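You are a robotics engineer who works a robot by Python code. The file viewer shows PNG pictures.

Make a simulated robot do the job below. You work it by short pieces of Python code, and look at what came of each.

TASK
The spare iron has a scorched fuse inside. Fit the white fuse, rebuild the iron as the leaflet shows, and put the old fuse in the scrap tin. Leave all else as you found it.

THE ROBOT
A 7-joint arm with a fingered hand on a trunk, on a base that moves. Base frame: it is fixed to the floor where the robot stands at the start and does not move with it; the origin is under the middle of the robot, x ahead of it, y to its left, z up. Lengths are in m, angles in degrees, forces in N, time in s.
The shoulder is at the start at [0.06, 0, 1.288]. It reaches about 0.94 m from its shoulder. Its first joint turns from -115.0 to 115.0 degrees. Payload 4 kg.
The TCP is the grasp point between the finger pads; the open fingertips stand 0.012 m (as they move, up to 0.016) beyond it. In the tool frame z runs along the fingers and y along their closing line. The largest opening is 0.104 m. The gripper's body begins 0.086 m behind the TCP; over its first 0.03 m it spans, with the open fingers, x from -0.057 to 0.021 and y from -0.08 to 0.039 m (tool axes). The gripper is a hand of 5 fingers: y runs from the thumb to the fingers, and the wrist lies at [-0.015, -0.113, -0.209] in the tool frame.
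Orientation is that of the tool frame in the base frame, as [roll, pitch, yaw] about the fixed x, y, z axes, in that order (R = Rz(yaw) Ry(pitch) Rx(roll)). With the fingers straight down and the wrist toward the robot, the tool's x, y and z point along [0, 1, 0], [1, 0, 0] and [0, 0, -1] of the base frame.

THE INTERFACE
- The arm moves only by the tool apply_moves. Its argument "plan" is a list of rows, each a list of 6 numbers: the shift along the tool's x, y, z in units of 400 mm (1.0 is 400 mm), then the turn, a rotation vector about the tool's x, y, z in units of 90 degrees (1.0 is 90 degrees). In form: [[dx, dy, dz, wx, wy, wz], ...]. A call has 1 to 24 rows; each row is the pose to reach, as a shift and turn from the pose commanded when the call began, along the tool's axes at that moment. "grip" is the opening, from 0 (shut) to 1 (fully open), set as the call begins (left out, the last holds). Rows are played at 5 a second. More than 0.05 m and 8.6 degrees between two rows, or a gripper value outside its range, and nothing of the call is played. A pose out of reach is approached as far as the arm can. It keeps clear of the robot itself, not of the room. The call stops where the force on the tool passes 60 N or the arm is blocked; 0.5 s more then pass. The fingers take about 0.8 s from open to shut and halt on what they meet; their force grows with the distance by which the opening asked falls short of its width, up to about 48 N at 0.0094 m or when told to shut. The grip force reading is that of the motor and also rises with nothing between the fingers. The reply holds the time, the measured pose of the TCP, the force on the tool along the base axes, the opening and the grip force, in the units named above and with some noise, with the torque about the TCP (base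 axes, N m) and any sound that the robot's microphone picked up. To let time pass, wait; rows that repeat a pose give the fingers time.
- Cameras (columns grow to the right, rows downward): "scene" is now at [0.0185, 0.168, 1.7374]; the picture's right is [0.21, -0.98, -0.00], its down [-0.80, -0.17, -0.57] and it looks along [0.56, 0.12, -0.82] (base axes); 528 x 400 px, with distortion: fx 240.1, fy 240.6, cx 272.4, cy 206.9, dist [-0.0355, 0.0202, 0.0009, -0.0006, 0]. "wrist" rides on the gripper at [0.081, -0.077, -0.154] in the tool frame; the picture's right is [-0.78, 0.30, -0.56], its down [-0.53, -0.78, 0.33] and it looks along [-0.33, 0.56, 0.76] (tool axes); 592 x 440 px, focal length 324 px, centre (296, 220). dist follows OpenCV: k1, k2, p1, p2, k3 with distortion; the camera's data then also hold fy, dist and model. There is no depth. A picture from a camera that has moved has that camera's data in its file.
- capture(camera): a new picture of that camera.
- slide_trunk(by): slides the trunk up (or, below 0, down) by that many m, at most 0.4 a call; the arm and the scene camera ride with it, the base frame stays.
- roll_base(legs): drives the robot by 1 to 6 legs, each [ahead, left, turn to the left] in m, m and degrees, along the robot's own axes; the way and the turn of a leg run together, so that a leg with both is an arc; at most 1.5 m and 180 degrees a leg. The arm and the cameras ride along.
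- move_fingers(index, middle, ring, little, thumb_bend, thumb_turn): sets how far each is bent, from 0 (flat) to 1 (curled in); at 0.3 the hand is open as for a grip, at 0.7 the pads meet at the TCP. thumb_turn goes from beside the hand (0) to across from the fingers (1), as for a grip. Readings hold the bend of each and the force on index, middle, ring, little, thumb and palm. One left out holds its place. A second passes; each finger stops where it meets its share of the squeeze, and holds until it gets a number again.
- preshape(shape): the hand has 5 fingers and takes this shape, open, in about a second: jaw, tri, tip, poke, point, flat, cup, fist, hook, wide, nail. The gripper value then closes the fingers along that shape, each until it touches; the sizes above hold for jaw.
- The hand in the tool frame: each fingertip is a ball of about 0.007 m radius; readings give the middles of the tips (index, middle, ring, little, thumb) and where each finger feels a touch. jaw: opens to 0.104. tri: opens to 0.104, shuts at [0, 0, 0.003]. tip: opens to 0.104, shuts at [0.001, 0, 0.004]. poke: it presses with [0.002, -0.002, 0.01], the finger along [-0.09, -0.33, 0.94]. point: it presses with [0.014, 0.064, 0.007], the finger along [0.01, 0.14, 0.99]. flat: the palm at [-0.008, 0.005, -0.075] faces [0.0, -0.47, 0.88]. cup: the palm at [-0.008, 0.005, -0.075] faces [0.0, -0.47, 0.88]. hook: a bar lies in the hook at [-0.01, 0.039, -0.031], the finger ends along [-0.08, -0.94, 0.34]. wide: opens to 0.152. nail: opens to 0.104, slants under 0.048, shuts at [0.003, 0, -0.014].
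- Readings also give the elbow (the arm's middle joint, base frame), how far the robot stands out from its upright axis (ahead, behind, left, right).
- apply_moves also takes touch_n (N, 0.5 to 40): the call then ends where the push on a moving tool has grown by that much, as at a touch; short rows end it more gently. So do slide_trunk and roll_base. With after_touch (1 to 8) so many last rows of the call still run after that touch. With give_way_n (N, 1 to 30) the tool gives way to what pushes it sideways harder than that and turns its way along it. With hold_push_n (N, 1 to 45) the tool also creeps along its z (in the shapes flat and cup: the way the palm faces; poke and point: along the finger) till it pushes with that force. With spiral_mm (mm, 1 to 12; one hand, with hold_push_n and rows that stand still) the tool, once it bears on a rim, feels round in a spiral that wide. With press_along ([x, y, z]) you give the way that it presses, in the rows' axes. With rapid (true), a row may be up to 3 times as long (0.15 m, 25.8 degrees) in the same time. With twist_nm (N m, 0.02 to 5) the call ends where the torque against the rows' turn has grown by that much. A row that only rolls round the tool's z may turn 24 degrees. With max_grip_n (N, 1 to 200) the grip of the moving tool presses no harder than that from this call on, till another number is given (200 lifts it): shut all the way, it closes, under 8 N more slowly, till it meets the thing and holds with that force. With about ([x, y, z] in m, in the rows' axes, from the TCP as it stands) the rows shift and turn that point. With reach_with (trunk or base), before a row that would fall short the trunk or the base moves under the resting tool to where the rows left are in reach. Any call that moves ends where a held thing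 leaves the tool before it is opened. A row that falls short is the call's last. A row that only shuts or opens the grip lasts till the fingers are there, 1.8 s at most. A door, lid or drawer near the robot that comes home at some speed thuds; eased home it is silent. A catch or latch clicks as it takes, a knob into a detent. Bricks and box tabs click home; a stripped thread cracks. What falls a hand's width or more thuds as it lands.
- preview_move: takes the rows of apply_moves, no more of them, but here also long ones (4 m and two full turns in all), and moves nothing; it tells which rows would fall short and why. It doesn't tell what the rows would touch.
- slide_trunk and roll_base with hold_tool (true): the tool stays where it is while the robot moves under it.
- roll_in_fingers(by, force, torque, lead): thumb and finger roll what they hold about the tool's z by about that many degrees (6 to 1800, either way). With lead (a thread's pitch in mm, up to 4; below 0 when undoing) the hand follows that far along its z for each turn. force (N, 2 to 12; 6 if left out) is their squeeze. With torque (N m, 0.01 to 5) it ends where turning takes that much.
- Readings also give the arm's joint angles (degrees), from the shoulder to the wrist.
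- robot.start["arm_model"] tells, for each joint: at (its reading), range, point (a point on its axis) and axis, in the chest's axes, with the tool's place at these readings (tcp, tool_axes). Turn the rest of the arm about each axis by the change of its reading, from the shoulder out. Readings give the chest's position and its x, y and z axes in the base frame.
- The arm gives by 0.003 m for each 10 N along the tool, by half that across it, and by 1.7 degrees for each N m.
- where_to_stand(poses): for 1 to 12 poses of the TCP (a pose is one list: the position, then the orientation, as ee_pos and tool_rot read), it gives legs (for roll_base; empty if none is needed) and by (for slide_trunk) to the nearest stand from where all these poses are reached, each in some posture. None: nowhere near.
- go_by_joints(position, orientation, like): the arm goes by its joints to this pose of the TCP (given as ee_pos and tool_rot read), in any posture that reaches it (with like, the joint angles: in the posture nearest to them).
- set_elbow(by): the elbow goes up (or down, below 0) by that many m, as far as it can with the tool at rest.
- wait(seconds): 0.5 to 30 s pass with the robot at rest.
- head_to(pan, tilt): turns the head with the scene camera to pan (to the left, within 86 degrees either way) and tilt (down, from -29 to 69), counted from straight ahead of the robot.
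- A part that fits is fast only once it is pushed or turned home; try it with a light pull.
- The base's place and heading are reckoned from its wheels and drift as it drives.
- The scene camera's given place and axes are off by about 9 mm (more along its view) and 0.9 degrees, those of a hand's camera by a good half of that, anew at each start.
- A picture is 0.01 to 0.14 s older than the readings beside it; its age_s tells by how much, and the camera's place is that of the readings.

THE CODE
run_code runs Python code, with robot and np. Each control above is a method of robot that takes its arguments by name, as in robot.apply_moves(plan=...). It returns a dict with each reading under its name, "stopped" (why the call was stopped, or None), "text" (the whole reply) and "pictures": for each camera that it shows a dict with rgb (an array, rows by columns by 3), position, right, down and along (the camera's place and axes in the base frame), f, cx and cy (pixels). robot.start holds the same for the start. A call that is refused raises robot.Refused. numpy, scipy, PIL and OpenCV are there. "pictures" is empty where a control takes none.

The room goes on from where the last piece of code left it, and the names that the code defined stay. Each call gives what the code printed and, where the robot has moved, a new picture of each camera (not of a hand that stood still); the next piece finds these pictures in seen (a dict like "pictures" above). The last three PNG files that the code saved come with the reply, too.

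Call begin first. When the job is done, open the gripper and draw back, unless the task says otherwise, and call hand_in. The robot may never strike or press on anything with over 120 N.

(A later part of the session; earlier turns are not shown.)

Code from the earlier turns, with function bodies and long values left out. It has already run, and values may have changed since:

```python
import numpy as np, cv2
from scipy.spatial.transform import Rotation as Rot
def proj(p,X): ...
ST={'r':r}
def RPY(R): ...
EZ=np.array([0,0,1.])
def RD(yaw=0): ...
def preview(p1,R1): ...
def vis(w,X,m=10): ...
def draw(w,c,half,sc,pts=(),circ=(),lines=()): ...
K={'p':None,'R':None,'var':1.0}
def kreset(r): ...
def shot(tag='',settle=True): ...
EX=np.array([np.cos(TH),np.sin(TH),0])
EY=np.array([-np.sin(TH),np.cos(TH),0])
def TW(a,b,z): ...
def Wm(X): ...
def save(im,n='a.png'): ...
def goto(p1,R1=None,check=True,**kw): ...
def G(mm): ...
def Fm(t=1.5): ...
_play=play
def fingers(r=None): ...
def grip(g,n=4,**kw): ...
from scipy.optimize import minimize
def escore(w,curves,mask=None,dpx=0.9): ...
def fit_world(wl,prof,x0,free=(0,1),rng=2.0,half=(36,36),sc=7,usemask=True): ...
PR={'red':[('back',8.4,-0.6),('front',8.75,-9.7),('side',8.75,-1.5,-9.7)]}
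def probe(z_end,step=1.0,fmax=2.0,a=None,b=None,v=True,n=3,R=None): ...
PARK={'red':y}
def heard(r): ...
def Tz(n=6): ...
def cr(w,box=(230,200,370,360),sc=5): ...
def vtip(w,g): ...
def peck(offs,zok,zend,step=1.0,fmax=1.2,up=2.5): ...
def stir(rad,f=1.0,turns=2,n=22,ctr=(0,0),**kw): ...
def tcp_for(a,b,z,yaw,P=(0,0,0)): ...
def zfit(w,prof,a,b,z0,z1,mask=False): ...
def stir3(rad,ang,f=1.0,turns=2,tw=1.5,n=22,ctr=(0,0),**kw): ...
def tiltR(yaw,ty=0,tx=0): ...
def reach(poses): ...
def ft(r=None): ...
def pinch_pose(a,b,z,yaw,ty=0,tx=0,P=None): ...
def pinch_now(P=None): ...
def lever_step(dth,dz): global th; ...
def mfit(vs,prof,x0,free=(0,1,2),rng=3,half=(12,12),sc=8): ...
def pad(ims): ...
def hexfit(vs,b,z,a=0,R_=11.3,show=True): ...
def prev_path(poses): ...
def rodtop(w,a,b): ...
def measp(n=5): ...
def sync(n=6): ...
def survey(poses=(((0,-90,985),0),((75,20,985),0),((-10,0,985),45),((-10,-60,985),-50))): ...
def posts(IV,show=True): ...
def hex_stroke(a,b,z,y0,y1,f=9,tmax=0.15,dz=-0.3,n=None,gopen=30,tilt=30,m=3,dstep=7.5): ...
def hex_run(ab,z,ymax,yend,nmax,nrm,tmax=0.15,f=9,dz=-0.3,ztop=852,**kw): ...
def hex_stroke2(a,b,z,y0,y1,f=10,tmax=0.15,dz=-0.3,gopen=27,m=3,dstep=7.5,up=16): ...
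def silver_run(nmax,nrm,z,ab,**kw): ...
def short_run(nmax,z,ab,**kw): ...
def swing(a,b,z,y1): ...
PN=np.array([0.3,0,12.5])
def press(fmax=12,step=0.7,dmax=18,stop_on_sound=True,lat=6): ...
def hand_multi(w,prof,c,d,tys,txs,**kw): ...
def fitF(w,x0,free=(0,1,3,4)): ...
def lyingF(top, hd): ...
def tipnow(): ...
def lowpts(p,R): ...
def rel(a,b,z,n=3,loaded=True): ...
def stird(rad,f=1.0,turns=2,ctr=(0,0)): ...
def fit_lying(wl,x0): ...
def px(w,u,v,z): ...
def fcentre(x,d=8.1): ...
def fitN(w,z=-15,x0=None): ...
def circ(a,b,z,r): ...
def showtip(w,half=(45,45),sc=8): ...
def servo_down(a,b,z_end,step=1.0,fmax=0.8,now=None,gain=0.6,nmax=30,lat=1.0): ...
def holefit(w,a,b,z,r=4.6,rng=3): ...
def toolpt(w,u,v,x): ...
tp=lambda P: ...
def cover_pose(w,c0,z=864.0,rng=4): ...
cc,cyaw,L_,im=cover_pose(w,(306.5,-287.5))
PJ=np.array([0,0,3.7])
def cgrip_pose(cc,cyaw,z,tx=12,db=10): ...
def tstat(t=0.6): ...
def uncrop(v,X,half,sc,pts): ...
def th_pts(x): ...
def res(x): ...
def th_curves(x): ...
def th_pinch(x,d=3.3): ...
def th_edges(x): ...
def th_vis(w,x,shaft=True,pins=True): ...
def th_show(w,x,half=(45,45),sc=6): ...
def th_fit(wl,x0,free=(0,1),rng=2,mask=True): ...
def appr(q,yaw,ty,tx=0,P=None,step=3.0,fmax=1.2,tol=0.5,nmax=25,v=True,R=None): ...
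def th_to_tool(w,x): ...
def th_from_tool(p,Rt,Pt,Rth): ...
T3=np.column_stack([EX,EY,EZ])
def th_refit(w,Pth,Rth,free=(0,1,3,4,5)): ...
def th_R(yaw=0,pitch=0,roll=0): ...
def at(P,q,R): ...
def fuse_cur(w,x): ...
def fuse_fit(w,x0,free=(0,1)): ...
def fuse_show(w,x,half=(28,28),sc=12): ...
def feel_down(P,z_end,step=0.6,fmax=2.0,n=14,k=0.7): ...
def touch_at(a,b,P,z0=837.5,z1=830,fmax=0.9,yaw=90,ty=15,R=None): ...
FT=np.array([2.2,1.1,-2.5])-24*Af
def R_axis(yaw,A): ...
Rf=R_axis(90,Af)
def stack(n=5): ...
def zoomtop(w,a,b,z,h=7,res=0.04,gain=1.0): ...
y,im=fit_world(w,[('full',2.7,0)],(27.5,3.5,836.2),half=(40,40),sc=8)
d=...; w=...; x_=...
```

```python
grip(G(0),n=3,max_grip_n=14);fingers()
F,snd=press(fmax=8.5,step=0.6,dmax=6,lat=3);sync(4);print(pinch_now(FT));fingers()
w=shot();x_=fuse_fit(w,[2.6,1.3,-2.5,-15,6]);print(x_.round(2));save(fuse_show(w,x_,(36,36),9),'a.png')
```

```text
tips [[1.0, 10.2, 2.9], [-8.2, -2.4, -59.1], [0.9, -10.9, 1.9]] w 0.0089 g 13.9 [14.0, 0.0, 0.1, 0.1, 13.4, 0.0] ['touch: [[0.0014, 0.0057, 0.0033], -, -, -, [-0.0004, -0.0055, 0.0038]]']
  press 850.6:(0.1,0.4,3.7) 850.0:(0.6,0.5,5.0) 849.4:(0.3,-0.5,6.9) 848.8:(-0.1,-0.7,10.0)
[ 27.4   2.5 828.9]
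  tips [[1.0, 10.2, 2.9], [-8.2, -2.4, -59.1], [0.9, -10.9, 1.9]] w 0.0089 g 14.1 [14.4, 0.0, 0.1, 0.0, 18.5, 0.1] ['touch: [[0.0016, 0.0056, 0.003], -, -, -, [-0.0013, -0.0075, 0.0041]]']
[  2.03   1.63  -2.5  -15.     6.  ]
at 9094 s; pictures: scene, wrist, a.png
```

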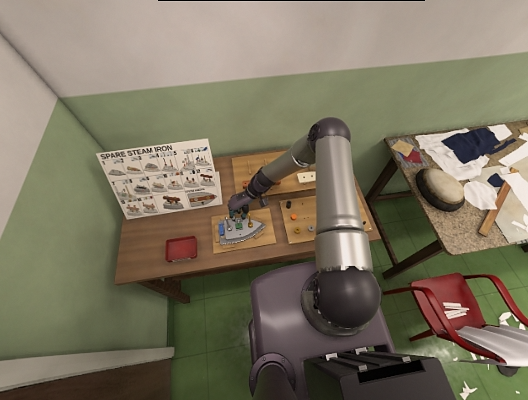

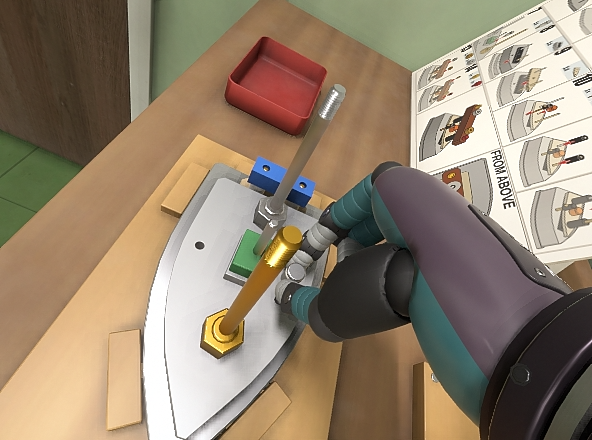

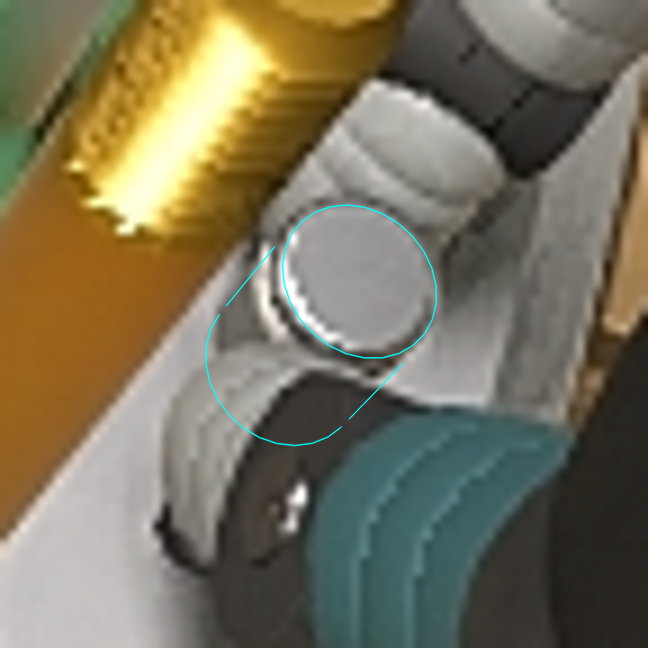

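```python
rel(0,0,2.4);print(Fm(0.5),heard(ST['r']))
r=grip(G(22),n=5);print(heard(r));fingers();print(Fm(0.5))
rel(0,0,8,loaded=False);rel(6,0,14,loaded=False);sync(4)
goto(*pinch_pose(42,6,868,90,12),v=False,step=0.006,touch_n=2);sync(5);w=shot()
y,im=fit_world(w,PR['fuseS'],(27.4,3,852.6),free=(0,1,2),rng=2,half=(30,30),sc=9);print(y)
y2,im2=fit_world(w,PR['fuseS'],(27.4,3,852.2),free=(0,1),rng=2,half=(30,30),sc=9);print(y2,th_fit([w],[0.5,4,853.9,0,0,0,21.8,25.8,33.7,10.2],free=(0,1,3)).round(1))
save(np.hstack([im,im2]),'a.png');print(PN)
```

```text
[-0.5   1.34  2.47] []
[]
  tips [[-0.2, 17.8, 4.4], [-9.1, -4.5, -47.1], [0.6, -19.2, 2.8]] w 0.024 g 0.0 [0.1, 0.1, 0.0, 0.1, 6.0, 0.1] ['touch: [-, -, -, -, [-0.0041, -0.0214, 0.0111]]']
[-0.21  1.19  6.13]
  [track reset] [ 0.0717 -0.902  -3.5721]
[ 27.45   2.69 856.89]
[ 27.97   4.74 852.2 ] [  0.3   3.7 853.9   2.    0.    0.   21.8  25.8  33.7  10.2]
[ 0.3  0.  12.5]
at 9105 s; pictures: scene, wrist, a.png
```

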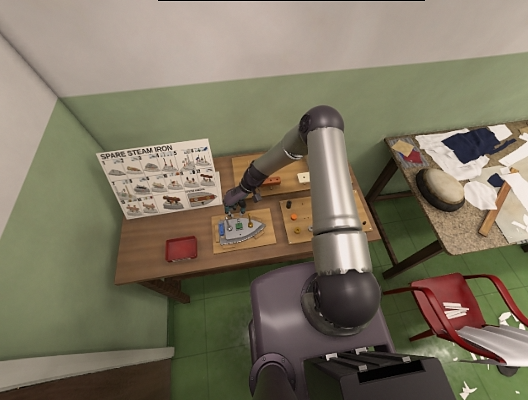

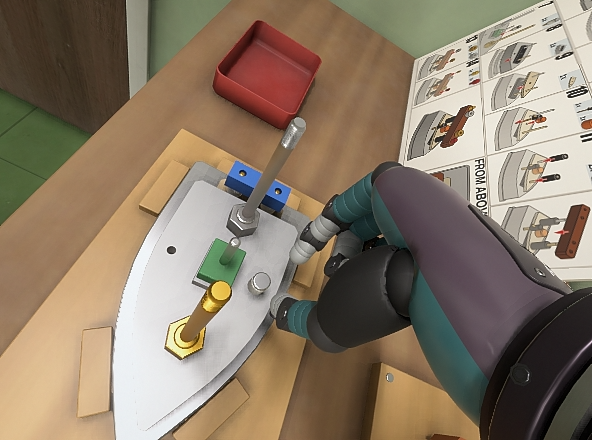

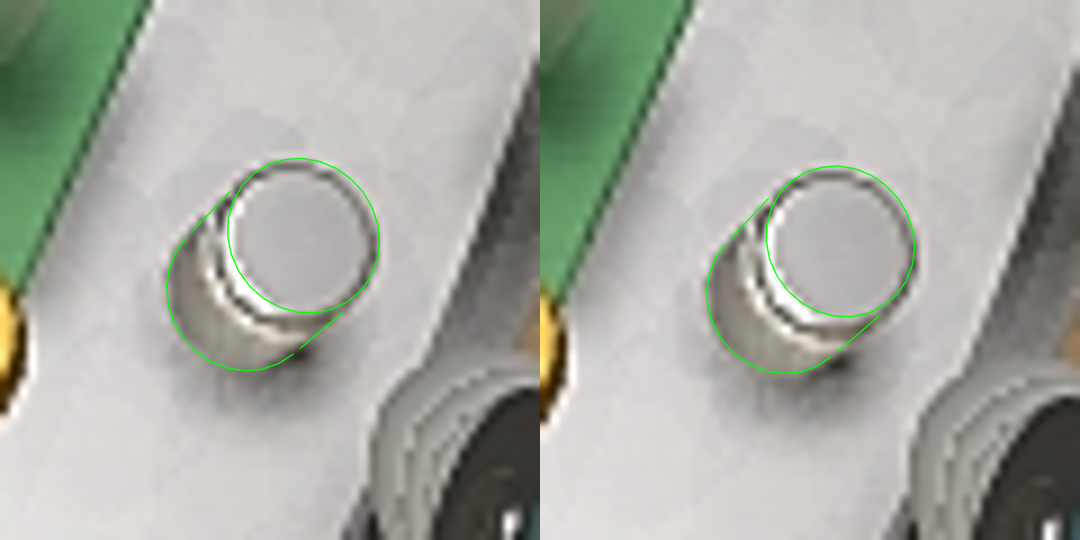

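```python
goto(*pinch_pose(55,4,900,90,12),v=False,step=0.012)
r=robot.preshape(shape='poke');ST['r']=r;Fm(0.5);fingers();PK=np.array(ST['r']['fingertips'][0])*1000;print(PK,ST['r']['fingertips'])
goto(*pinch_pose(40,3.5,872,90,12,P=PK),v=False,step=0.008,touch_n=2);sync(3)
why=appr((27.6,3.6,864),90,12,P=PK,step=4,tol=0.5)
if why=='there': why=appr((27.6,3.6,858),90,12,P=PK,step=1,fmax=1.0)
fingers();print(pinch_now(PK))
```

```text
tips [[2.0, 0.3, 3.2], [-9.2, -3.1, -46.7], [6.3, -3.7, -41.3]] w 0.0002 g 0.0 [0.0, 0.0, 0.0, 0.1, 0.0, 0.1] []
[2.  0.3 3.2] [[0.002, 0.0003, 0.0032], [-0.0092, -0.0031, -0.0467], [-0.0248, -0.0069, -0.0548], [-0.0383, -0.0081, -0.0627], [0.0063, -0.0037, -0.0413]]
  appr force [ 36.9   3.8 868.7][-0.3 -0.1  0.1] [ 33.2   3.5 867.1][ 0.1  0.  -0.1] [ 30.3   4.  865. ][-0.2 -0.3  0. ] [ 26.6   3.1 863.5][-0.1  0.  -0.1] [ 27.9   3.4 865.2][-0.  -0.1  0.4] [ 28.    3.1 864.1][0.  0.7 1.4]
  tips [[1.1, -0.1, 2.5], [-9.1, -3.8, -46.9], [6.2, -3.0, -41.2]] w 0.0002 g 0.0 [1.4, 0.0, 0.0, 0.0, 0.0, 0.0] ['touch: [[-0.0028, 0.0027, 0.0099], -, -, -, -]']
[ 28.    3.1 864.1]
at 9129 s; pictures: scene, wrist
```

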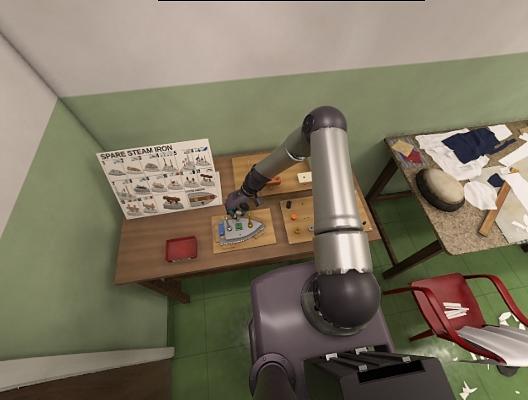

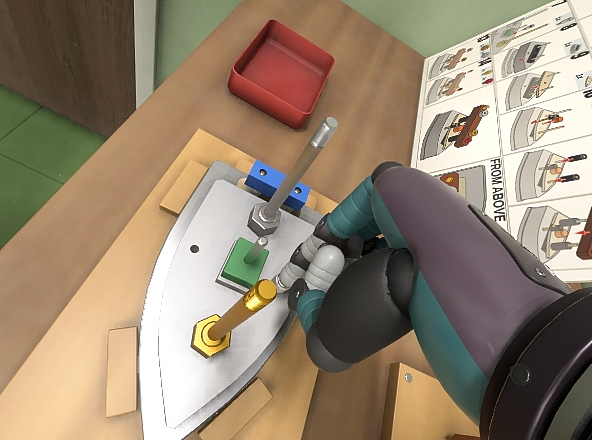

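```python
rel(0,0,1.0);rel(-1.5,-1.0,0);sync(3);print(pinch_now(PK))
F,snd=press(fmax=16,step=0.8,dmax=12,lat=4);sync(4);print(pinch_now(PK),snd);fingers()
```

```text
[ 26.1   2.6 865. ]
  press 866.9:(-0.1,0.1,0.9) 866.1:(0.2,-0.1,1.8) 865.3:(0.2,-0.0,4.8) 864.5:(0.2,0.3,5.7) 863.7:(-0.6,-1.4,8.2) 862.9:(-0.1,-0.7,8.9) 862.1:(-0.2,-0.3,9.0) 861.3:(-0.8,-0.3,11.4) 860.5:(-0.4,0.2,13.5) 859.7:(0.1,-0.4,12.8) 858.9:(-1.1,0.6,12.0)['heard: snap']
[ 26.7   3.8 860.2] ['heard: snap']
  tips [[1.8, 2.9, 4.7], [-9.1, -3.8, -46.9], [6.2, -3.0, -41.2]] w 0.0002 g 0.0 [11.8, 0.0, 0.1, 0.0, 0.0, 0.0] ['touch: [[0.0011, 0.0072, 0.011], -, -, -, -]']
at 9148 s; pictures: scene, wrist
```

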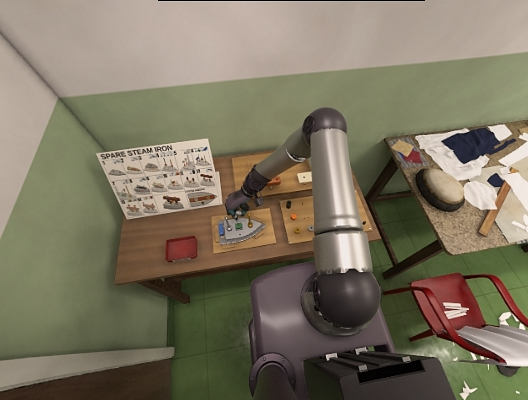

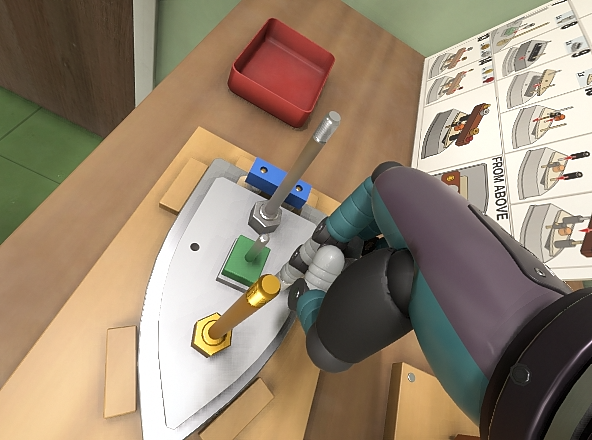

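```python
for dz in(2,3,6): r=rel(0,0,dz);print(heard(r),Fm(0.5),heard(ST['r']))
sync(4);goto(K['p']+(EX*25+EZ*25)/1000,None,v=False,step=0.01)
goto(*pinch_pose(60,3,1000,90,10),v=False,step=0.02)
r=robot.preshape(shape='jaw');ST['r']=r;grip(G(76),n=3)
IV=survey((((0,-90,985),0),((75,20,985),0),((-10,0,985),45),((-10,-60,985),-50)))
y,im=mfit(IV,PR['fuseS'],(27.4,3.5,852.4));print('fuse',y)
print('thermo',th_fit(IV,[0.5,4,853.9,0,0,0,21.8,25.8,33.7,10.2],free=(0,1,2,3,4,5)).round(1))
save(np.vstack([np.hstack([draw(v,proj(v,TW(5,20,850)),(85,75),4) for v in IV[i:i+2]]) for i in(0,2)]),'a.png')
```

```text
[] [-0.12  0.15  6.94] []
[] [-0.15 -0.01  0.87] []
[] [0.2  0.08 0.  ] []
fuse [ 28.12   5.63 852.92]
thermo [  0.9   4.8 854.7   0.1   2.5  -2.4  21.8  25.8  33.7  10.2]
at 9180 s; pictures: scene, wrist, a.png
```

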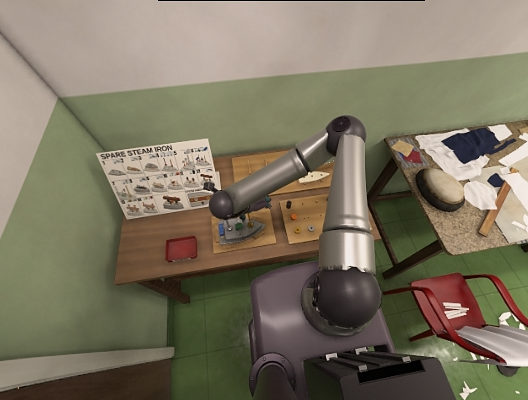

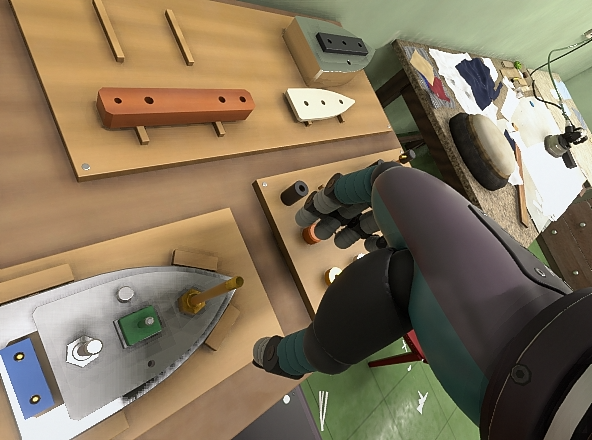

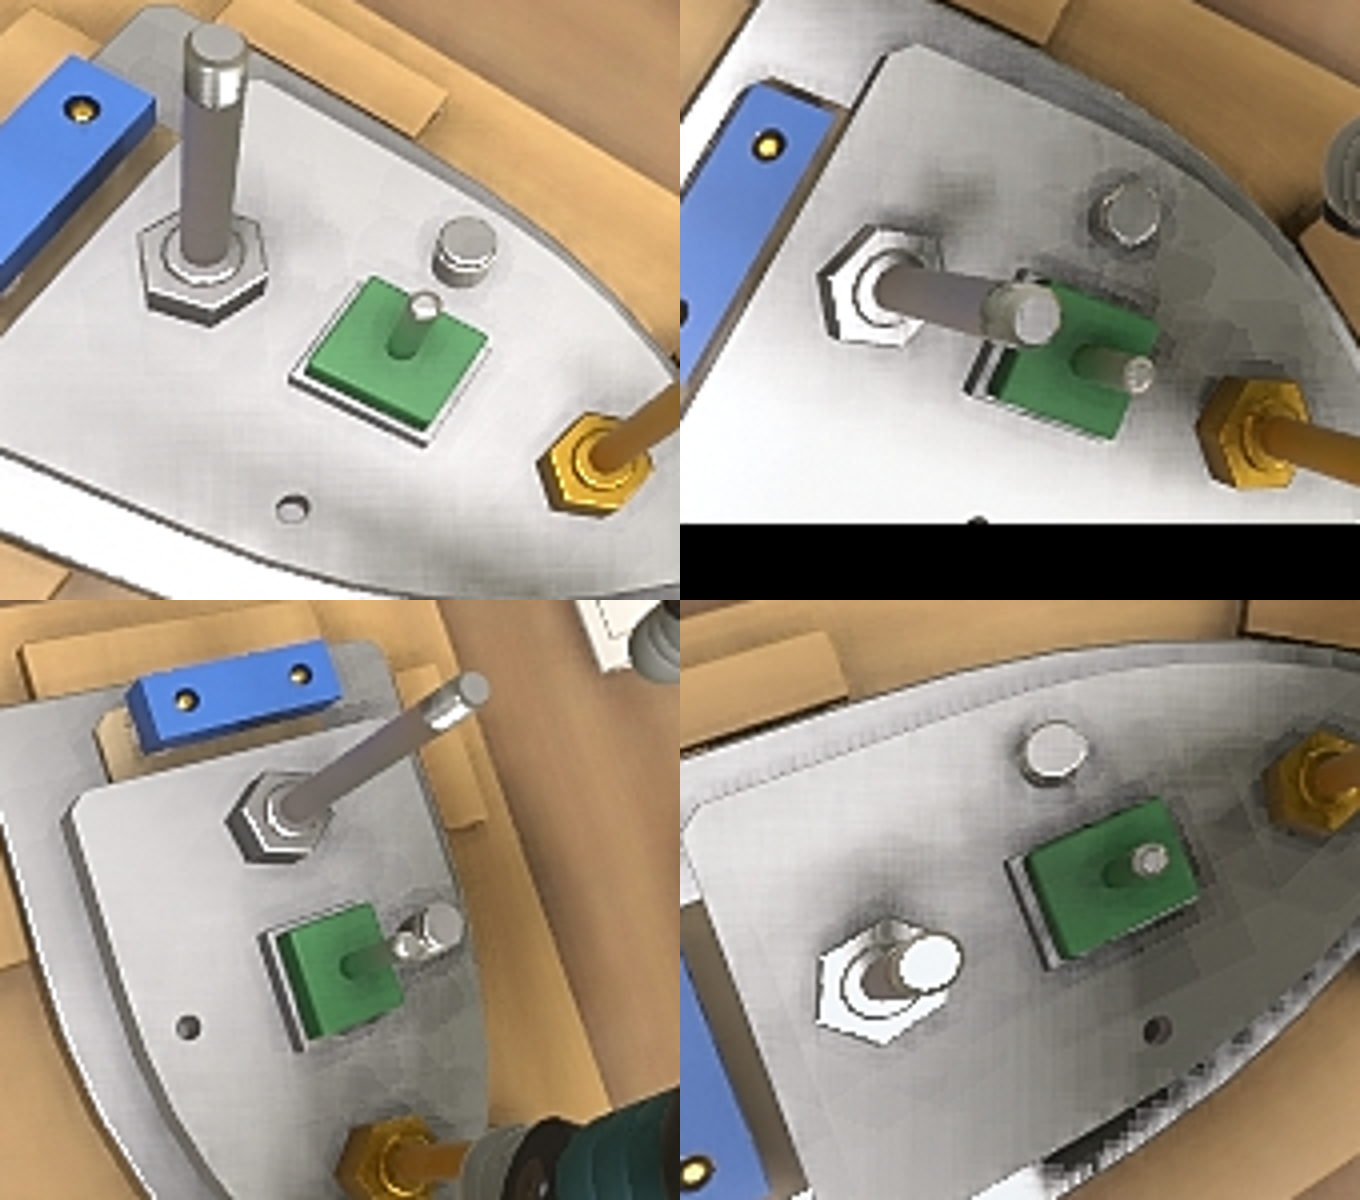

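```python
for nm,x0,prof in(('rodS',(1,44,948),PR['rod']),('rodB',(1,-43,948),PR['rod']),('shaft',(1,4.5,887.6),[('full',1.9,0),('side',2.8,-3,-20)])):
    y,im=mfit(IV,prof,x0);print(nm,y)
```

```text
rodS [ -0.22  44.6  947.79]
rodB [  1.2  -42.25 946.73]
shaft [  0.08   4.86 888.09]
at 9180 s; pictures: none, as the robot has not moved
```

```python
SND=[]
_play0=_play
def _play(rows,loaded=False,**kw):
    r=_play0(rows,loaded,**kw)
    for h in heard(r): SND.append((r['t'],h));print('  >>',r['t'],h)
    return r
def Fm(t=1.5):
    r=robot.wait(seconds=t);ST['r']=r
    for h in heard(r): SND.append((r['t'],h));print('  >>',r['t'],h)
    return (np.array(r['mean force'])@np.array([EX,EY,EZ]).T).round(2)
goto(TW(0,-100,1020),RD(0),v=False)
goto(TW(200,-400,1000),RD(0),v=False)
r=robot.slide_trunk(by=1.14-ST['r']['chest position'][2],hold_tool=True);kreset(r);ST['r']=r;print(r['stopped'],r['chest position'],r['joint angles'],r['elbow'])
goto(TW(300,-495,935),RD(2),v=False);sync(4);w=shot()
print(PARK['cover'])
cc,cyaw,L_,im=cover_pose(w,(306.5,-452));print(cc,cyaw,L_);save(im,'a.png')
print(preview(*cgrip_pose(cc,cyaw,850))[:100])
```

```text
None [0.2527, 0.1753, 1.1412] [60.8, 57.7, 62.5, 84.8, 118.5, -33.6, -166.4] [0.3833, -0.1254, 1.331]
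Traceback (most recent call last):
  File "code304", line 14, in <module>
    goto(TW(300,-495,935),RD(2),v=False);sync(4);w=shot()
    ~~~~^^^^^^^^^^^^^^^^^^^^^^^^^^^^^^^^
  File "code28", line 7, in goto
    if not pv.startswith('every'): raise RuntimeError(pv[:300])
                                   ^^^^^^^^^^^^^^^^^^^^^^^^^^^^
RuntimeError: would fall short: row 3, 4 (row 3: joint 7 at its end (1 is at the shoulder); short by 0.039 m and 1.0 degrees; another posture of the arm reaches the last pose; with reach_with the robot looks for a place from which the rows are in reach)
fingertips at the last pose, as now bent (base frame): [[0.9
at 9189 s; pictures: scene, wrist
```

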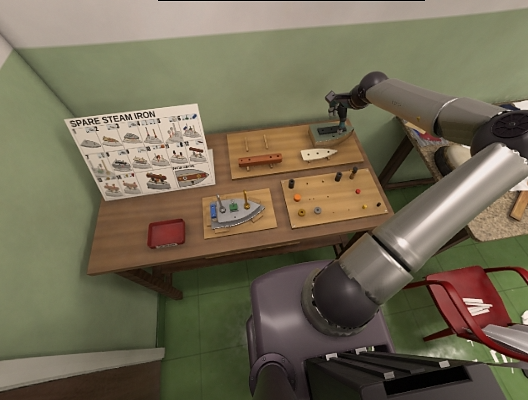

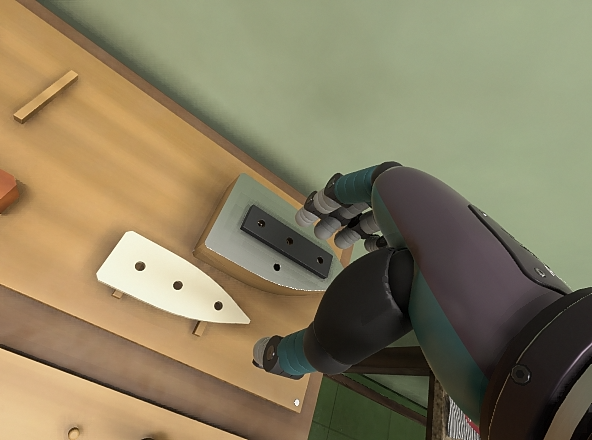

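```python
def bj(a,b,z,like,R=None):
    R=RD(0) if R is None else R
    r=robot.go_by_joints(position=[float(x) for x in TW(a,b,z)],orientation=[float(x) for x in RPY(R)],like=like);kreset(r);ST['r']=r;print(r['stopped'],r['joint angles'],r['elbow'],Wm(K['p']))
LF=[9.4,36.5,-9.7,91.2,46.1,22.4,-55.0]
goto(TW(170,-350,1040),RD(0),v=False)
bj(170,-330,1040,LF)
goto(TW(300,-495,935),RD(2),v=False);sync(4);w=shot();print(ST['r']['joint angles'])
cc,cyaw,L_,im=cover_pose(w,(306.5,-452));print(PARK['cover'],cc,cyaw,L_);save(im,'a.png')
print(preview(*cgrip_pose(cc,cyaw,850))[:100])
```

```text
None [6.7, 29.4, -14.1, 95.5, 43.7, 25.7, -52.8] [0.4663, 0.0951, 1.4464] [ 169.9 -329.5 1040.2]
[23.7, 67.4, -11.3, 45.2, 43.3, 41.4, -55.1]
(array([ 324.4, -442. ,  853. ]), np.float64(1.7735833741318683)) [ 305.765 -451.005  864.   ] 1.0711352708967463 86.11000000000001
every row is in reach
fingertips at the last pose, as now bent (base frame): [[0.98, -0.243, 0.841],
at 9199 s; pictures: scene, wrist, a.png
```

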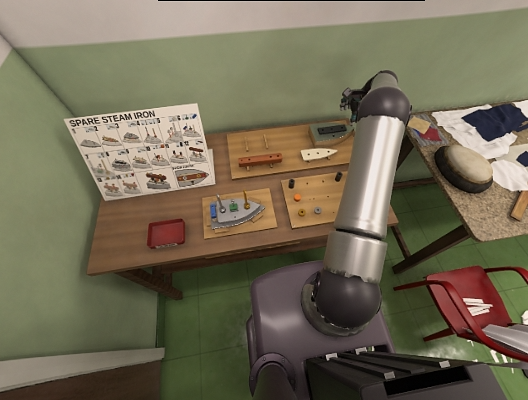

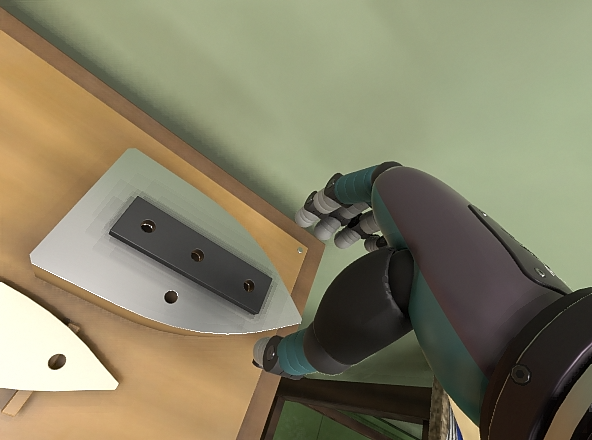

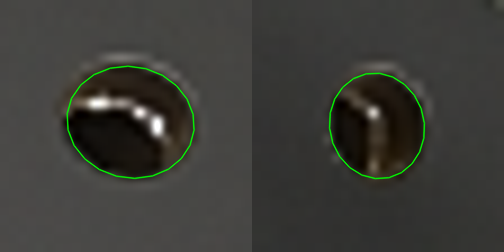

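```python
cyaw=1.3
goto(*cgrip_pose(cc,cyaw,885),v=False);sync(4)
goto(*cgrip_pose(cc,cyaw,858),v=False,step=0.01,touch_n=3);print(ST['r']['stopped'],sync(4),pinch_now(PJ),Fm(0.5))
why,log=probe(Wm(K['p'])[2]-10,1.0,0.8);sync(3);print(pinch_now(PJ));fingers()
assert why=='force' and ST['r']['finger forces'][4]>0.3 and pinch_now(PJ)[2]<854
rel(0.3,0,0.8)
grip(G(48),n=8,max_grip_n=22);tstat()
for i in range(6):
    rel(0,0,1.5);F=tstat()
    if F[2]<-2.4: break
rel(0,0,4);tstat(1.5)
w=shot();save(cr(w,(100,130,420,440),3),'c.png')
```

```text
None [-0.1  0.5 -0.8] [ 323.2 -439.8  856.9] [-0.11 -0.44 -0.01]
  force 859.5:(-0.2,-0.0,-0.1) 859.0:(0.2,-0.2,-0.0) 858.1:(0.1,0.2,-0.1) 857.1:(-0.1,-0.1,0.0) 856.3:(0.1,-0.2,0.4) 855.3:(-0.1,0.1,0.3) 854.4:(0.2,-0.1,2.7)
[ 322.2 -440.6  851. ]
  tips [[5.8, 44.8, 3.9], [-11.1, 45.1, 3.6], [-0.4, -45.5, 3.0]] w 0.0782 g 0.1 [0.1, 0.1, 0.1, 0.0, 2.4, 0.0] ['touch: [-, -, -, -, [0.0001, -0.0464, 0.0105]]']
[ 323.  -440.7  852.9] [-0.84  0.2   3.66] [0.012 0.087 0.047] [(34.9, 4.8), (33.9, 5.0), (30.3, 1.1), None, (-37.5, 3.9)] [10.5, 7.2, 2.4, 0.0, 25.7, 0.0] 
[ 323.  -440.8  853. ] [-1.45  0.31  2.92] [0.012 0.043 0.015] [(34.7, 4.8), (34.5, 4.9), (29.2, 1.2), None, (-37.1, 3.3)] [10.1, 7.0, 2.6, 0.0, 25.3, 0.0] 
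[ 324.  -440.6  852.4] [-0.23  0.24 -1.86] [ 0.005 -0.047 -0.003] [(36.3, 5.3), (34.4, 5.4), (30.3, 0.9), None, (-35.3, 2.6)] [10.5, 7.7, 2.9, 0.1, 23.6, 0.0] 
[ 323.8 -440.4  854.4] [ 0.15  0.07 -2.83] [-0.007 -0.05   0.002] [(35.9, 4.7), (33.9, 5.2), (30.1, 1.2), None, (-36.5, 2.5)] [11.2, 7.6, 2.6, 0.0, 24.1, 0.0] 
[ 324.1 -440.6  859.7] [ 0.32 -0.17 -2.78] [ 0.017 -0.063 -0.017] [(36.1, 4.6), (33.5, 5.3), (31.0, 0.8), None, (-35.6, 2.0)] [10.5, 7.8, 3.3, 0.0, 24.1, 0.1]
at 9250 s; pictures: scene, wrist, c.png
```

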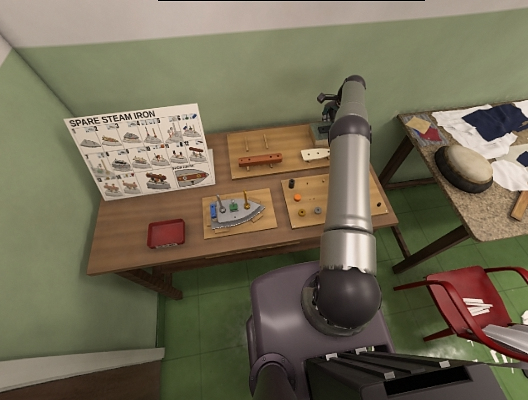

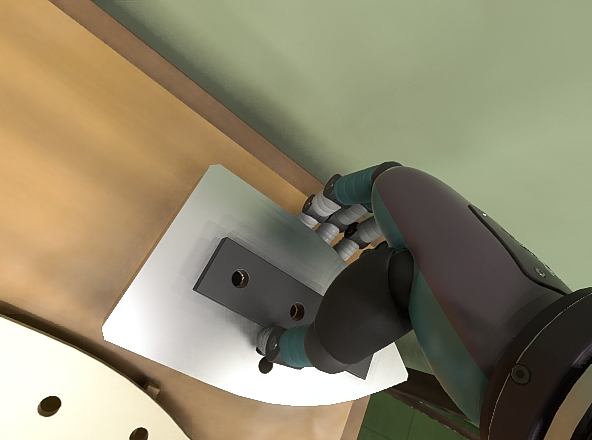

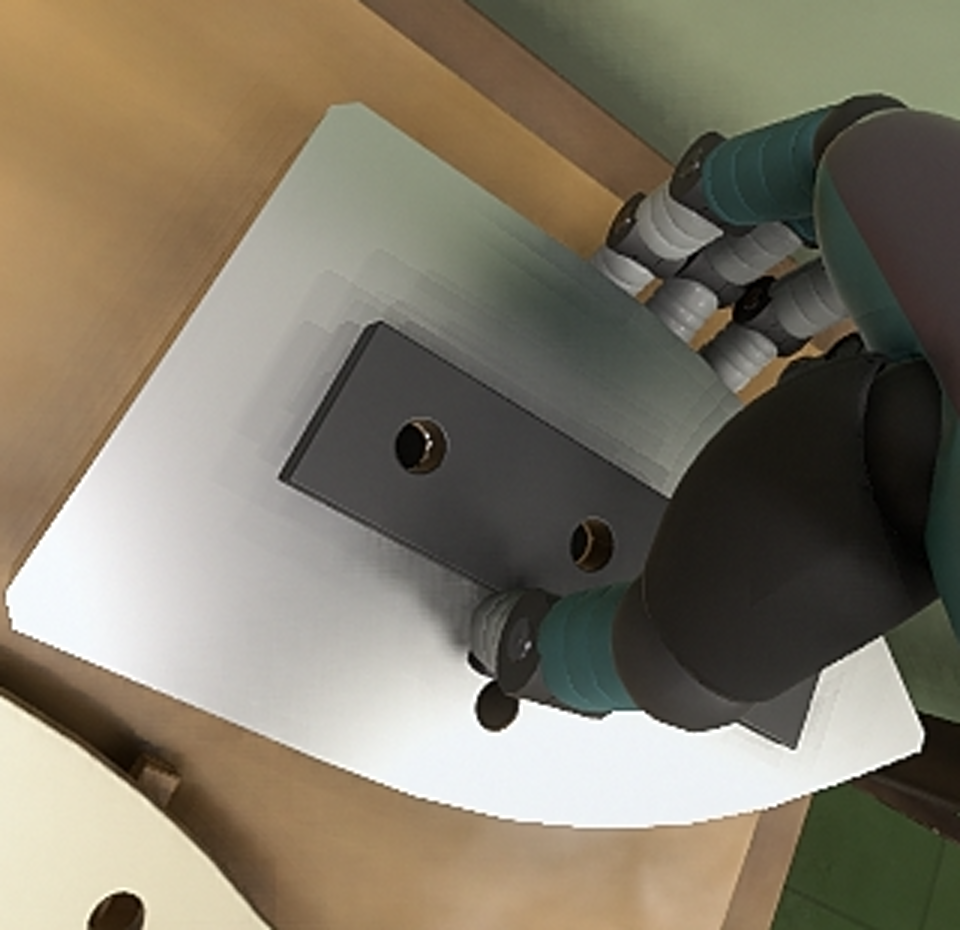

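```python
def part_curves(x,model):
    R=T3@Rot.from_euler('ZYX',x[3:6],degrees=True).as_matrix();o=TW(*x[:3])
    return [o+np.array(Q)@R.T/1000 for Q in model]
def seg(p,q): 
    p=np.array(p,float);q=np.array(q,float);return np.linspace(p,q,max(4,int(np.linalg.norm(p-q)/1.2)))
def ring(a,b,z,r,n=28): t=np.linspace(0,2*np.pi,n);return np.c_[a+r*np.cos(t),b+r*np.sin(t),z+0*t]
def part_fit(wl,x0,model,free=(0,1,3),rng=2,half=(110,90),sc=4):
    if isinstance(wl,dict): wl=[wl]
    x=np.array(x0,float);free=list(free);S=lambda x:sum(escore(w,part_curves(x,model)) for w in wl);e=np.eye(6)
    best=max((S(x+da*e[0]+db*e[1]),da,db) for da in np.arange(-rng,rng+.1,0.5) for db in np.arange(-rng,rng+.1,0.5));x[:2]+=best[1:]
    def f(v):
        y=x.copy();y[free]=v;return -S(y)
    sc_=np.array([.4,.4,.4,.7,.7,.7])[free]
    o=minimize(f,x[free],method='Nelder-Mead',options=dict(initial_simplex=np.vstack([x[free],x[free]+np.diag(sc_)]),xatol=0.02,fatol=0.02));x[free]=o.x
    w=wl[-1];c_=part_curves(x,model)
    return x,draw(w,proj(w,np.vstack(c_).mean(0)),half,sc,lines=[(proj(w,Q),(0,255,0)) for Q in c_])
MC=[ring(0,43.3,0,4.8),ring(0,3.7,0,4.8),seg((15.5,59,0),(15.5,-3,0)),seg((-15.5,59,0),(-15.5,18,0)),seg((-15.5,-50,0),(-15.5,-58,0)),seg((-14,-59.5,0),(0,-59.5,0))]
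pn=pinch_now(PJ);x0=[pn[0]-17.6,pn[1]-10.4,pn[2]+11.5,1.3,0,0]
XC,im=part_fit(w,x0,MC);print(np.round(x0,1),XC.round(2));save(im,'a.png')
def to_tool(w,x): return w['tR'].T@(TW(*x[:3])-w['tp'])*1000,w['tR'].T@T3@Rot.from_euler('ZYX',x[3:6],degrees=True).as_matrix()
def from_tool(w,P,Rp): return np.r_[Wm(w['tp']+w['tR']@P/1000),Rot.from_matrix(T3.T@w['tR']@Rp).as_euler('ZYX',degrees=True)]
def Rfor(Rp,yaw=0,pitch=0,roll=0): return T3@Rot.from_euler('ZYX',[yaw,pitch,roll],degrees=True).as_matrix()@Rp.T
Pc,Rc=to_tool(w,XC);print(Pc)
print(prev_path([at(Pc,q,Rfor(Rc,0.7)) for q in((300,-450,940),(200,-300,1020),(0.5,1,1020),(0.5,1,870))]))
```

```text
[ 306.5 -451.   871.2    1.3    0.     0. ] [ 305.5  -450.52  871.2     0.65    0.      0.  ]
[ -9.4304 -20.8245  -3.7033]
every row is in reach
at 9250 s; pictures: scene, wrist, a.png
```

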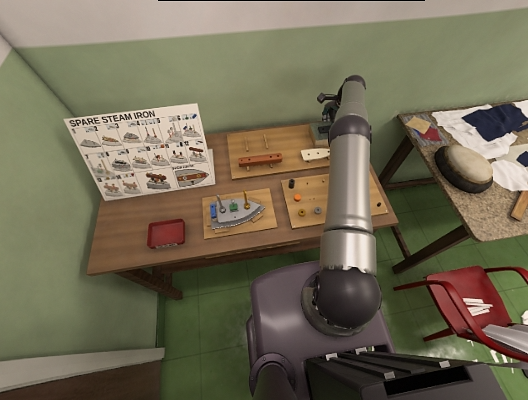

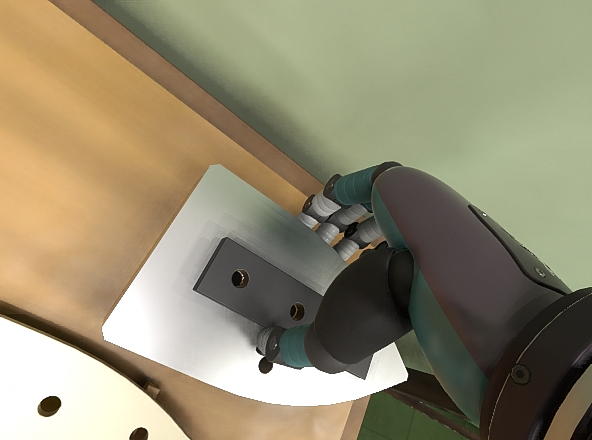

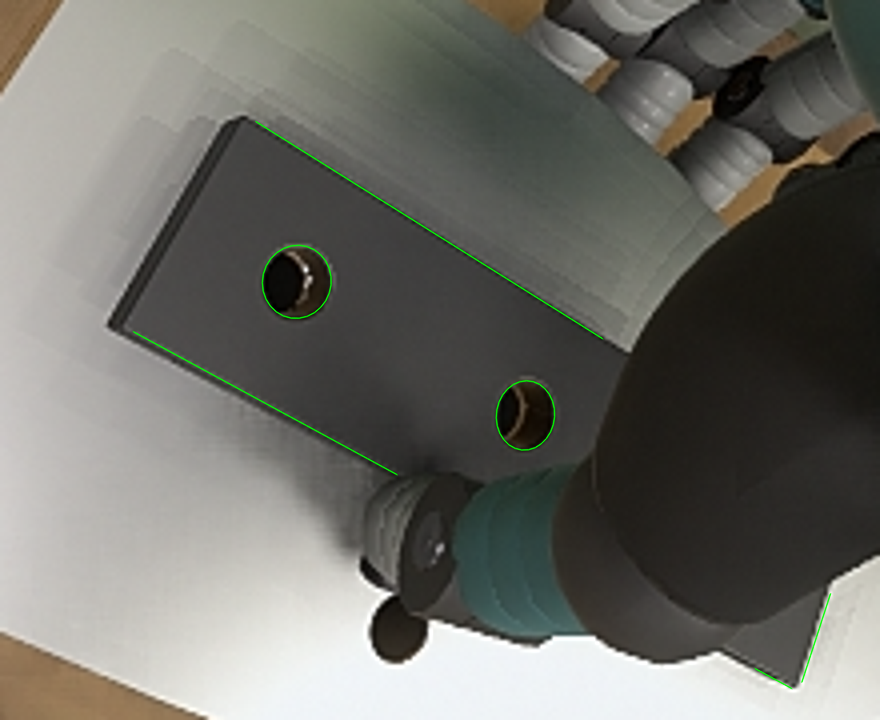

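```python
Rg=Rfor(Rc,0.7)
goto(*at(Pc,(303,-450,935),Rg),v=False,step=0.012);tstat()
goto(*at(Pc,(160,-300,1020),Rg),v=False,step=0.018);tstat()
r=robot.slide_trunk(by=0.17,hold_tool=True);kreset(r);ST['r']=r;print(r['stopped'],r['chest position'],r['joint angles'],heard(r));tstat()
goto(*at(Pc,(40,-140,1015),Rg),v=False,step=0.015);sync(4);w1=shot()
goto(*at(Pc,(0.5,1,1012),Rg),v=False,step=0.012);tstat();sync(4);w=shot();print(ST['r']['joint angles'])
XC,im=part_fit(w,from_tool(w,Pc,Rc),MC);print(from_tool(w,Pc,Rc).round(2),XC.round(2));save(im,'a.png');save(w1['rgb'],'b.png')
for x0 in((0,44.6,947.7),(1,-42.3,947.3)):
    if vis(w1,TW(*x0),10): print(fit_world(w1,PR['rod'],x0,usemask=False)[0])
```

```text
[ 320.8 -439.2  923.9] [-0.12 -0.03 -2.97] [-0.003 -0.058  0.015] [(36.7, 4.6), (34.1, 5.3), (31.1, 0.6), None, (-36.3, 3.6)] [10.5, 8.2, 3.0, 0.0, 24.5, 0.0] 
[ 178.3 -292.2 1007.5] [-0.04 -0.18 -2.79] [-0.005 -0.055  0.008] [(35.9, 5.4), (33.8, 4.6), (30.3, 0.7), None, (-36.4, 1.9)] [10.9, 7.2, 3.1, 0.1, 24.0, 0.0] 
None [0.2528, 0.1766, 1.3109] [4.6, 54.5, -9.6, 87.7, 44.8, 17.9, -51.5] []
[ 178.2 -291.3 1007.8] [-0.13 -0.13 -2.98] [ 0.003 -0.06   0.007] [(35.7, 5.1), (34.3, 4.6), (29.0, 0.9), None, (-35.6, 3.3)] [10.5, 7.6, 3.2, 0.0, 24.2, 0.1] 
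[ 18.3  12.3 999.4] [-0.07 -0.02 -2.77] [ 0.    -0.048 -0.013] [(35.2, 5.8), (33.4, 4.5), (29.9, 1.8), None, (-35.9, 2.7)] [11.4, 7.0, 2.4, 0.1, 23.3, 0.1] 
[-51.0, 48.3, -23.3, 112.4, 78.0, 2.8, -41.7]
[  -0.3     2.4  1010.9     0.58   -0.01    0.02] [  -0.28    2.1  1010.9     1.68   -0.01    0.02]
[  0.82 -43.77 947.3 ]
at 9290 s; pictures: scene, wrist, a.png, b.png
```

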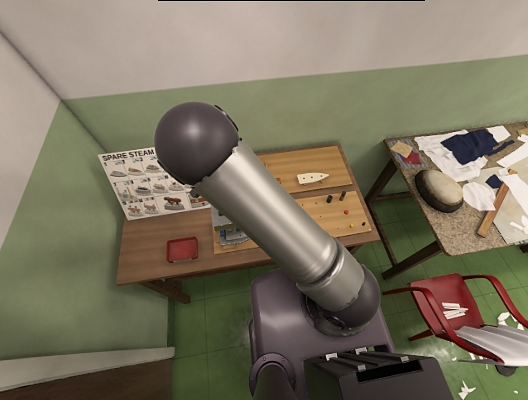

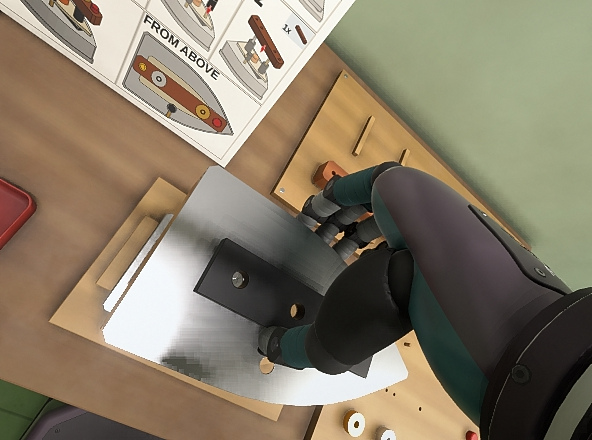

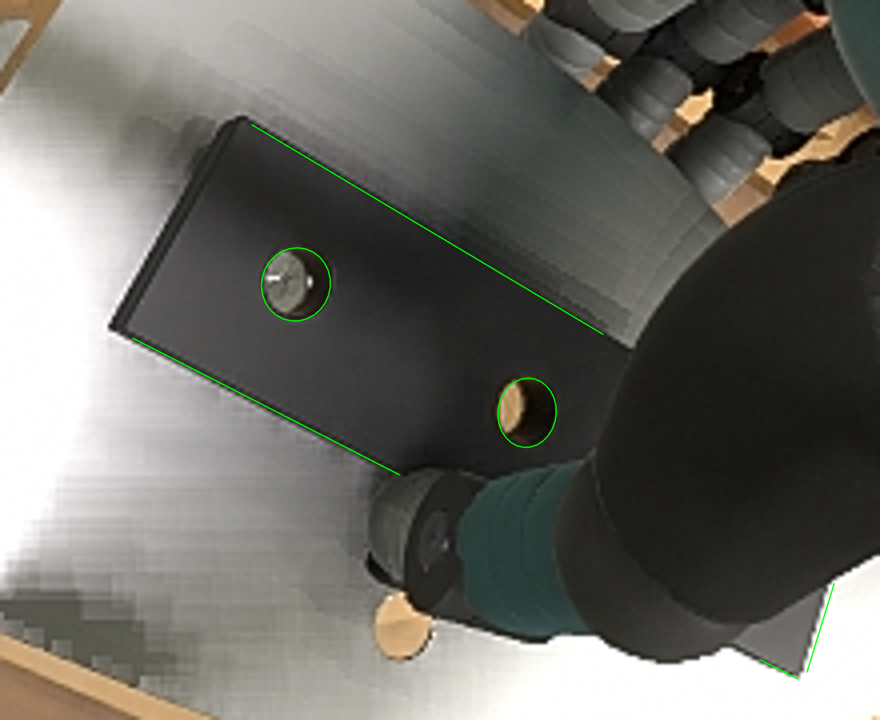

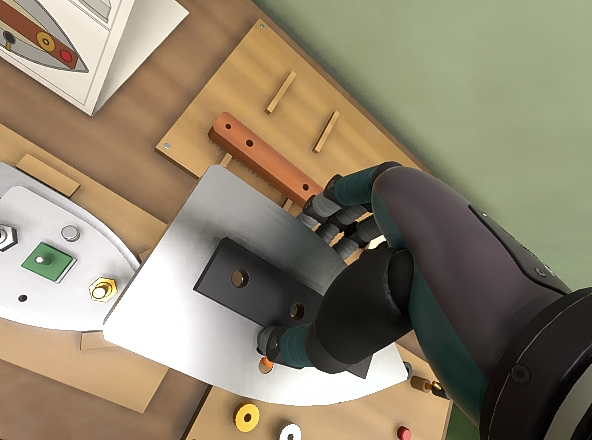

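```python
XC[3]=1.45;Pc,Rc=to_tool(w,XC);Rg=Rfor(Rc,0.7)
goto(*at(Pc,(0.4,0.5,968),Rg),v=False,step=0.006,touch_n=2);print(ST['r']['stopped']);sync(3)
why=appr((0.4,0.5,961),0,0,P=Pc,R=Rg,step=3,tol=0.5)
sync(4);w=shot();XC,im=part_fit(w,from_tool(w,Pc,Rc),MC);print(from_tool(w,Pc,Rc).round(2),XC.round(2))
c_=part_curves(XC,[ring(0,43.3,0,4.7),ring(0,43.3,-10.5,4.7)])
im=draw(w,proj(w,c_[0].mean(0)),(20,20),16,lines=[(proj(w,Q),(0,255,0)) for Q in c_]+[(proj(w,circ(0,43.8,947.7,2.7)),(255,0,0))])
save(np.hstack([im,draw(w,proj(w,c_[0].mean(0)),(20,20),16)]),'a.png')
```

```text
None
  appr there [  1.    0.9 962. ][-0.2 -0.  -2.9] [ -0.8   0.1 961.1][-0.  -0.  -2.8] [  0.1   1.  960.4][-0.4 -0.1 -2.6] [ -0.5  -0.5 961.6][ 0.1 -0.1 -3. ] [  1.2   0.8 961.5][ 0.1 -0.4 -2.3] [  0.1   0.8 960.5][-0.3 -0.  -2.6]
[  0.1    0.9  960.5    0.68   0.03   0.49] [  0.13   1.67 960.5    0.68   0.03   0.49]
at 9316 s; pictures: scene, wrist, a.png
```

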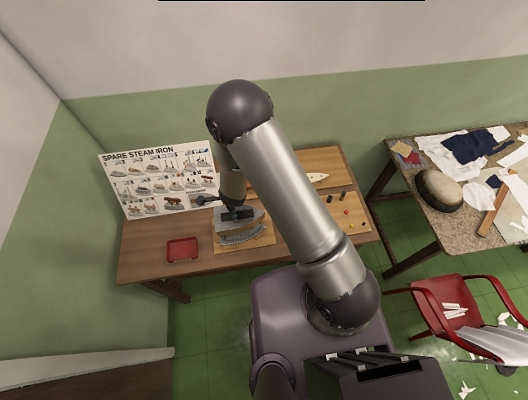

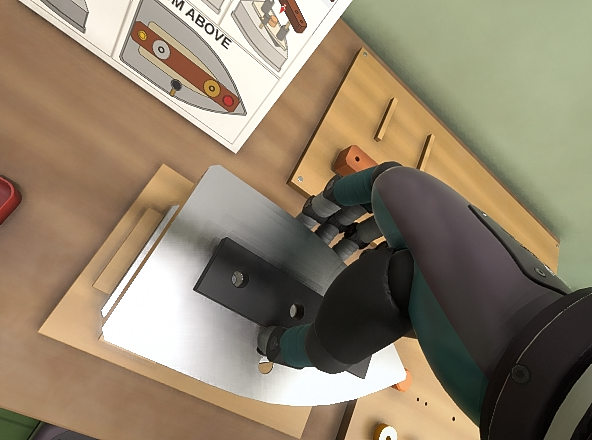

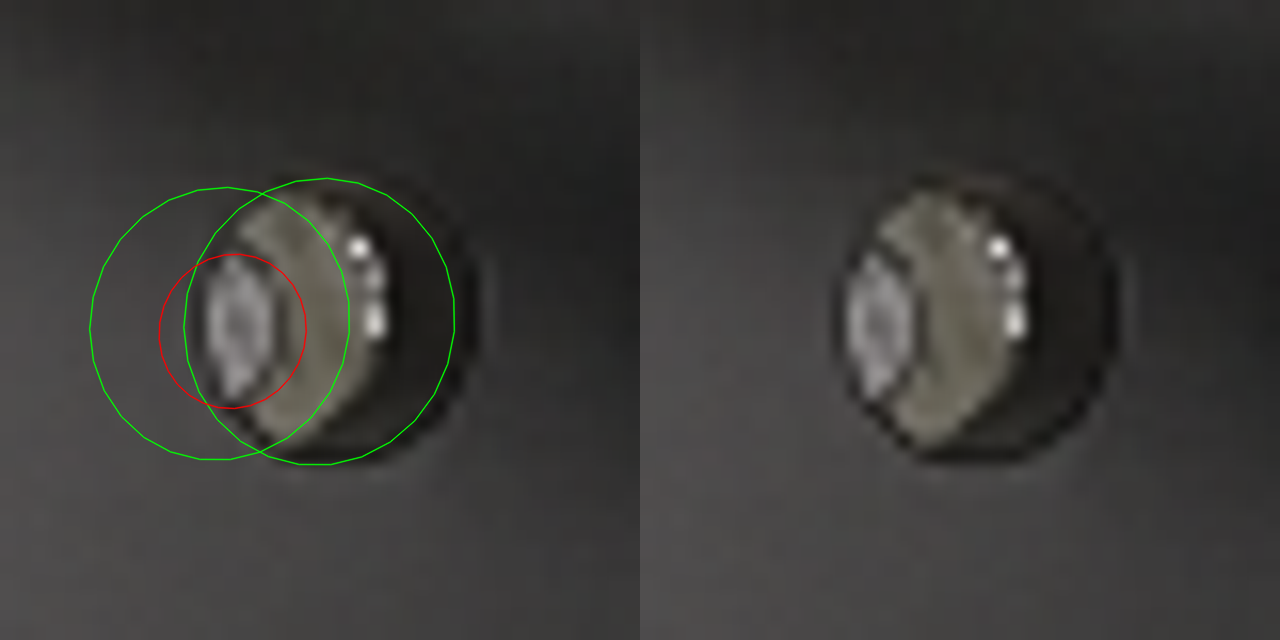

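```python
def thread(P,z_end,W,step=1.0,fmax=1.5,n=40,k=0.35,anchor=None,v=True,latmax=4):
    """lower a held part (weight W) and give way to side forces"""
    log=[];why='count'
    for i in range(n):
        F=Fm(0.6);T_=Tz();sync(2);t=pinch_now(P);log.append('%s%s%s'%(t,(F+[0,0,W]).round(1),np.round(T_,2) if abs(T_).max()>0.09 else ''))
        if t[2]<z_end+0.3: why='end';break
        if F[2]+W>fmax or np.hypot(*F[:2])>latmax: why='force';break
        lat=np.clip(F[:2]*k,-0.7,0.7)*(np.hypot(*F[:2])>0.5)
        if anchor is not None and not lat.any(): e=np.array(anchor)-t[:2];lat=0.5*e*(np.linalg.norm(e)>0.5)
        rel(lat[0],lat[1],-min(step,t[2]-z_end))
    if v: print(' ',why,'\n   '+'\n   '.join(log[-10:]))
    return why
print(thread(Pc,944,2.75,step=1.3,anchor=(0.1,0.9)));tstat()
w=shot();save(cr(w,(180,220,380,400),4),'a.png')
```

```text
end 
   [ -0.6   1.4 954.1][-0.3 -0.1  0. ]
   [  0.9   1.2 952.7][-1.3  0.   0.2]
   [  0.8   1.  951.1][-0.4  0.3  0.3]
   [  0.    0.2 949.1][-0.  -0.   0.4]
   [ -0.4   1.  948.2][-0.1 -0.4 -0. ]
   [  0.3   0.8 946.7][ 0.4  0.3 -0.2]
   [  0.2   1.2 945.5][-0.7  0.3  0.1]
   [  0.3   0.3 945. ][-0.   1.2  0.3]
   [  0.3   0.4 944.4][-0.2 -0.1  0.2]
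   [ -0.1   1.1 944.1][-0.3 -0.2  0.2]
end
[ 18.3  11.2 932.5] [ 0.33  0.32 -2.54] [ 0.01  -0.038 -0.02 ] [(35.4, 5.6), (34.6, 4.1), (31.2, 1.0), None, (-36.0, 4.1)] [10.5, 7.6, 2.9, 0.0, 24.7, 0.0]
at 9401 s; pictures: scene, wrist, a.png
```

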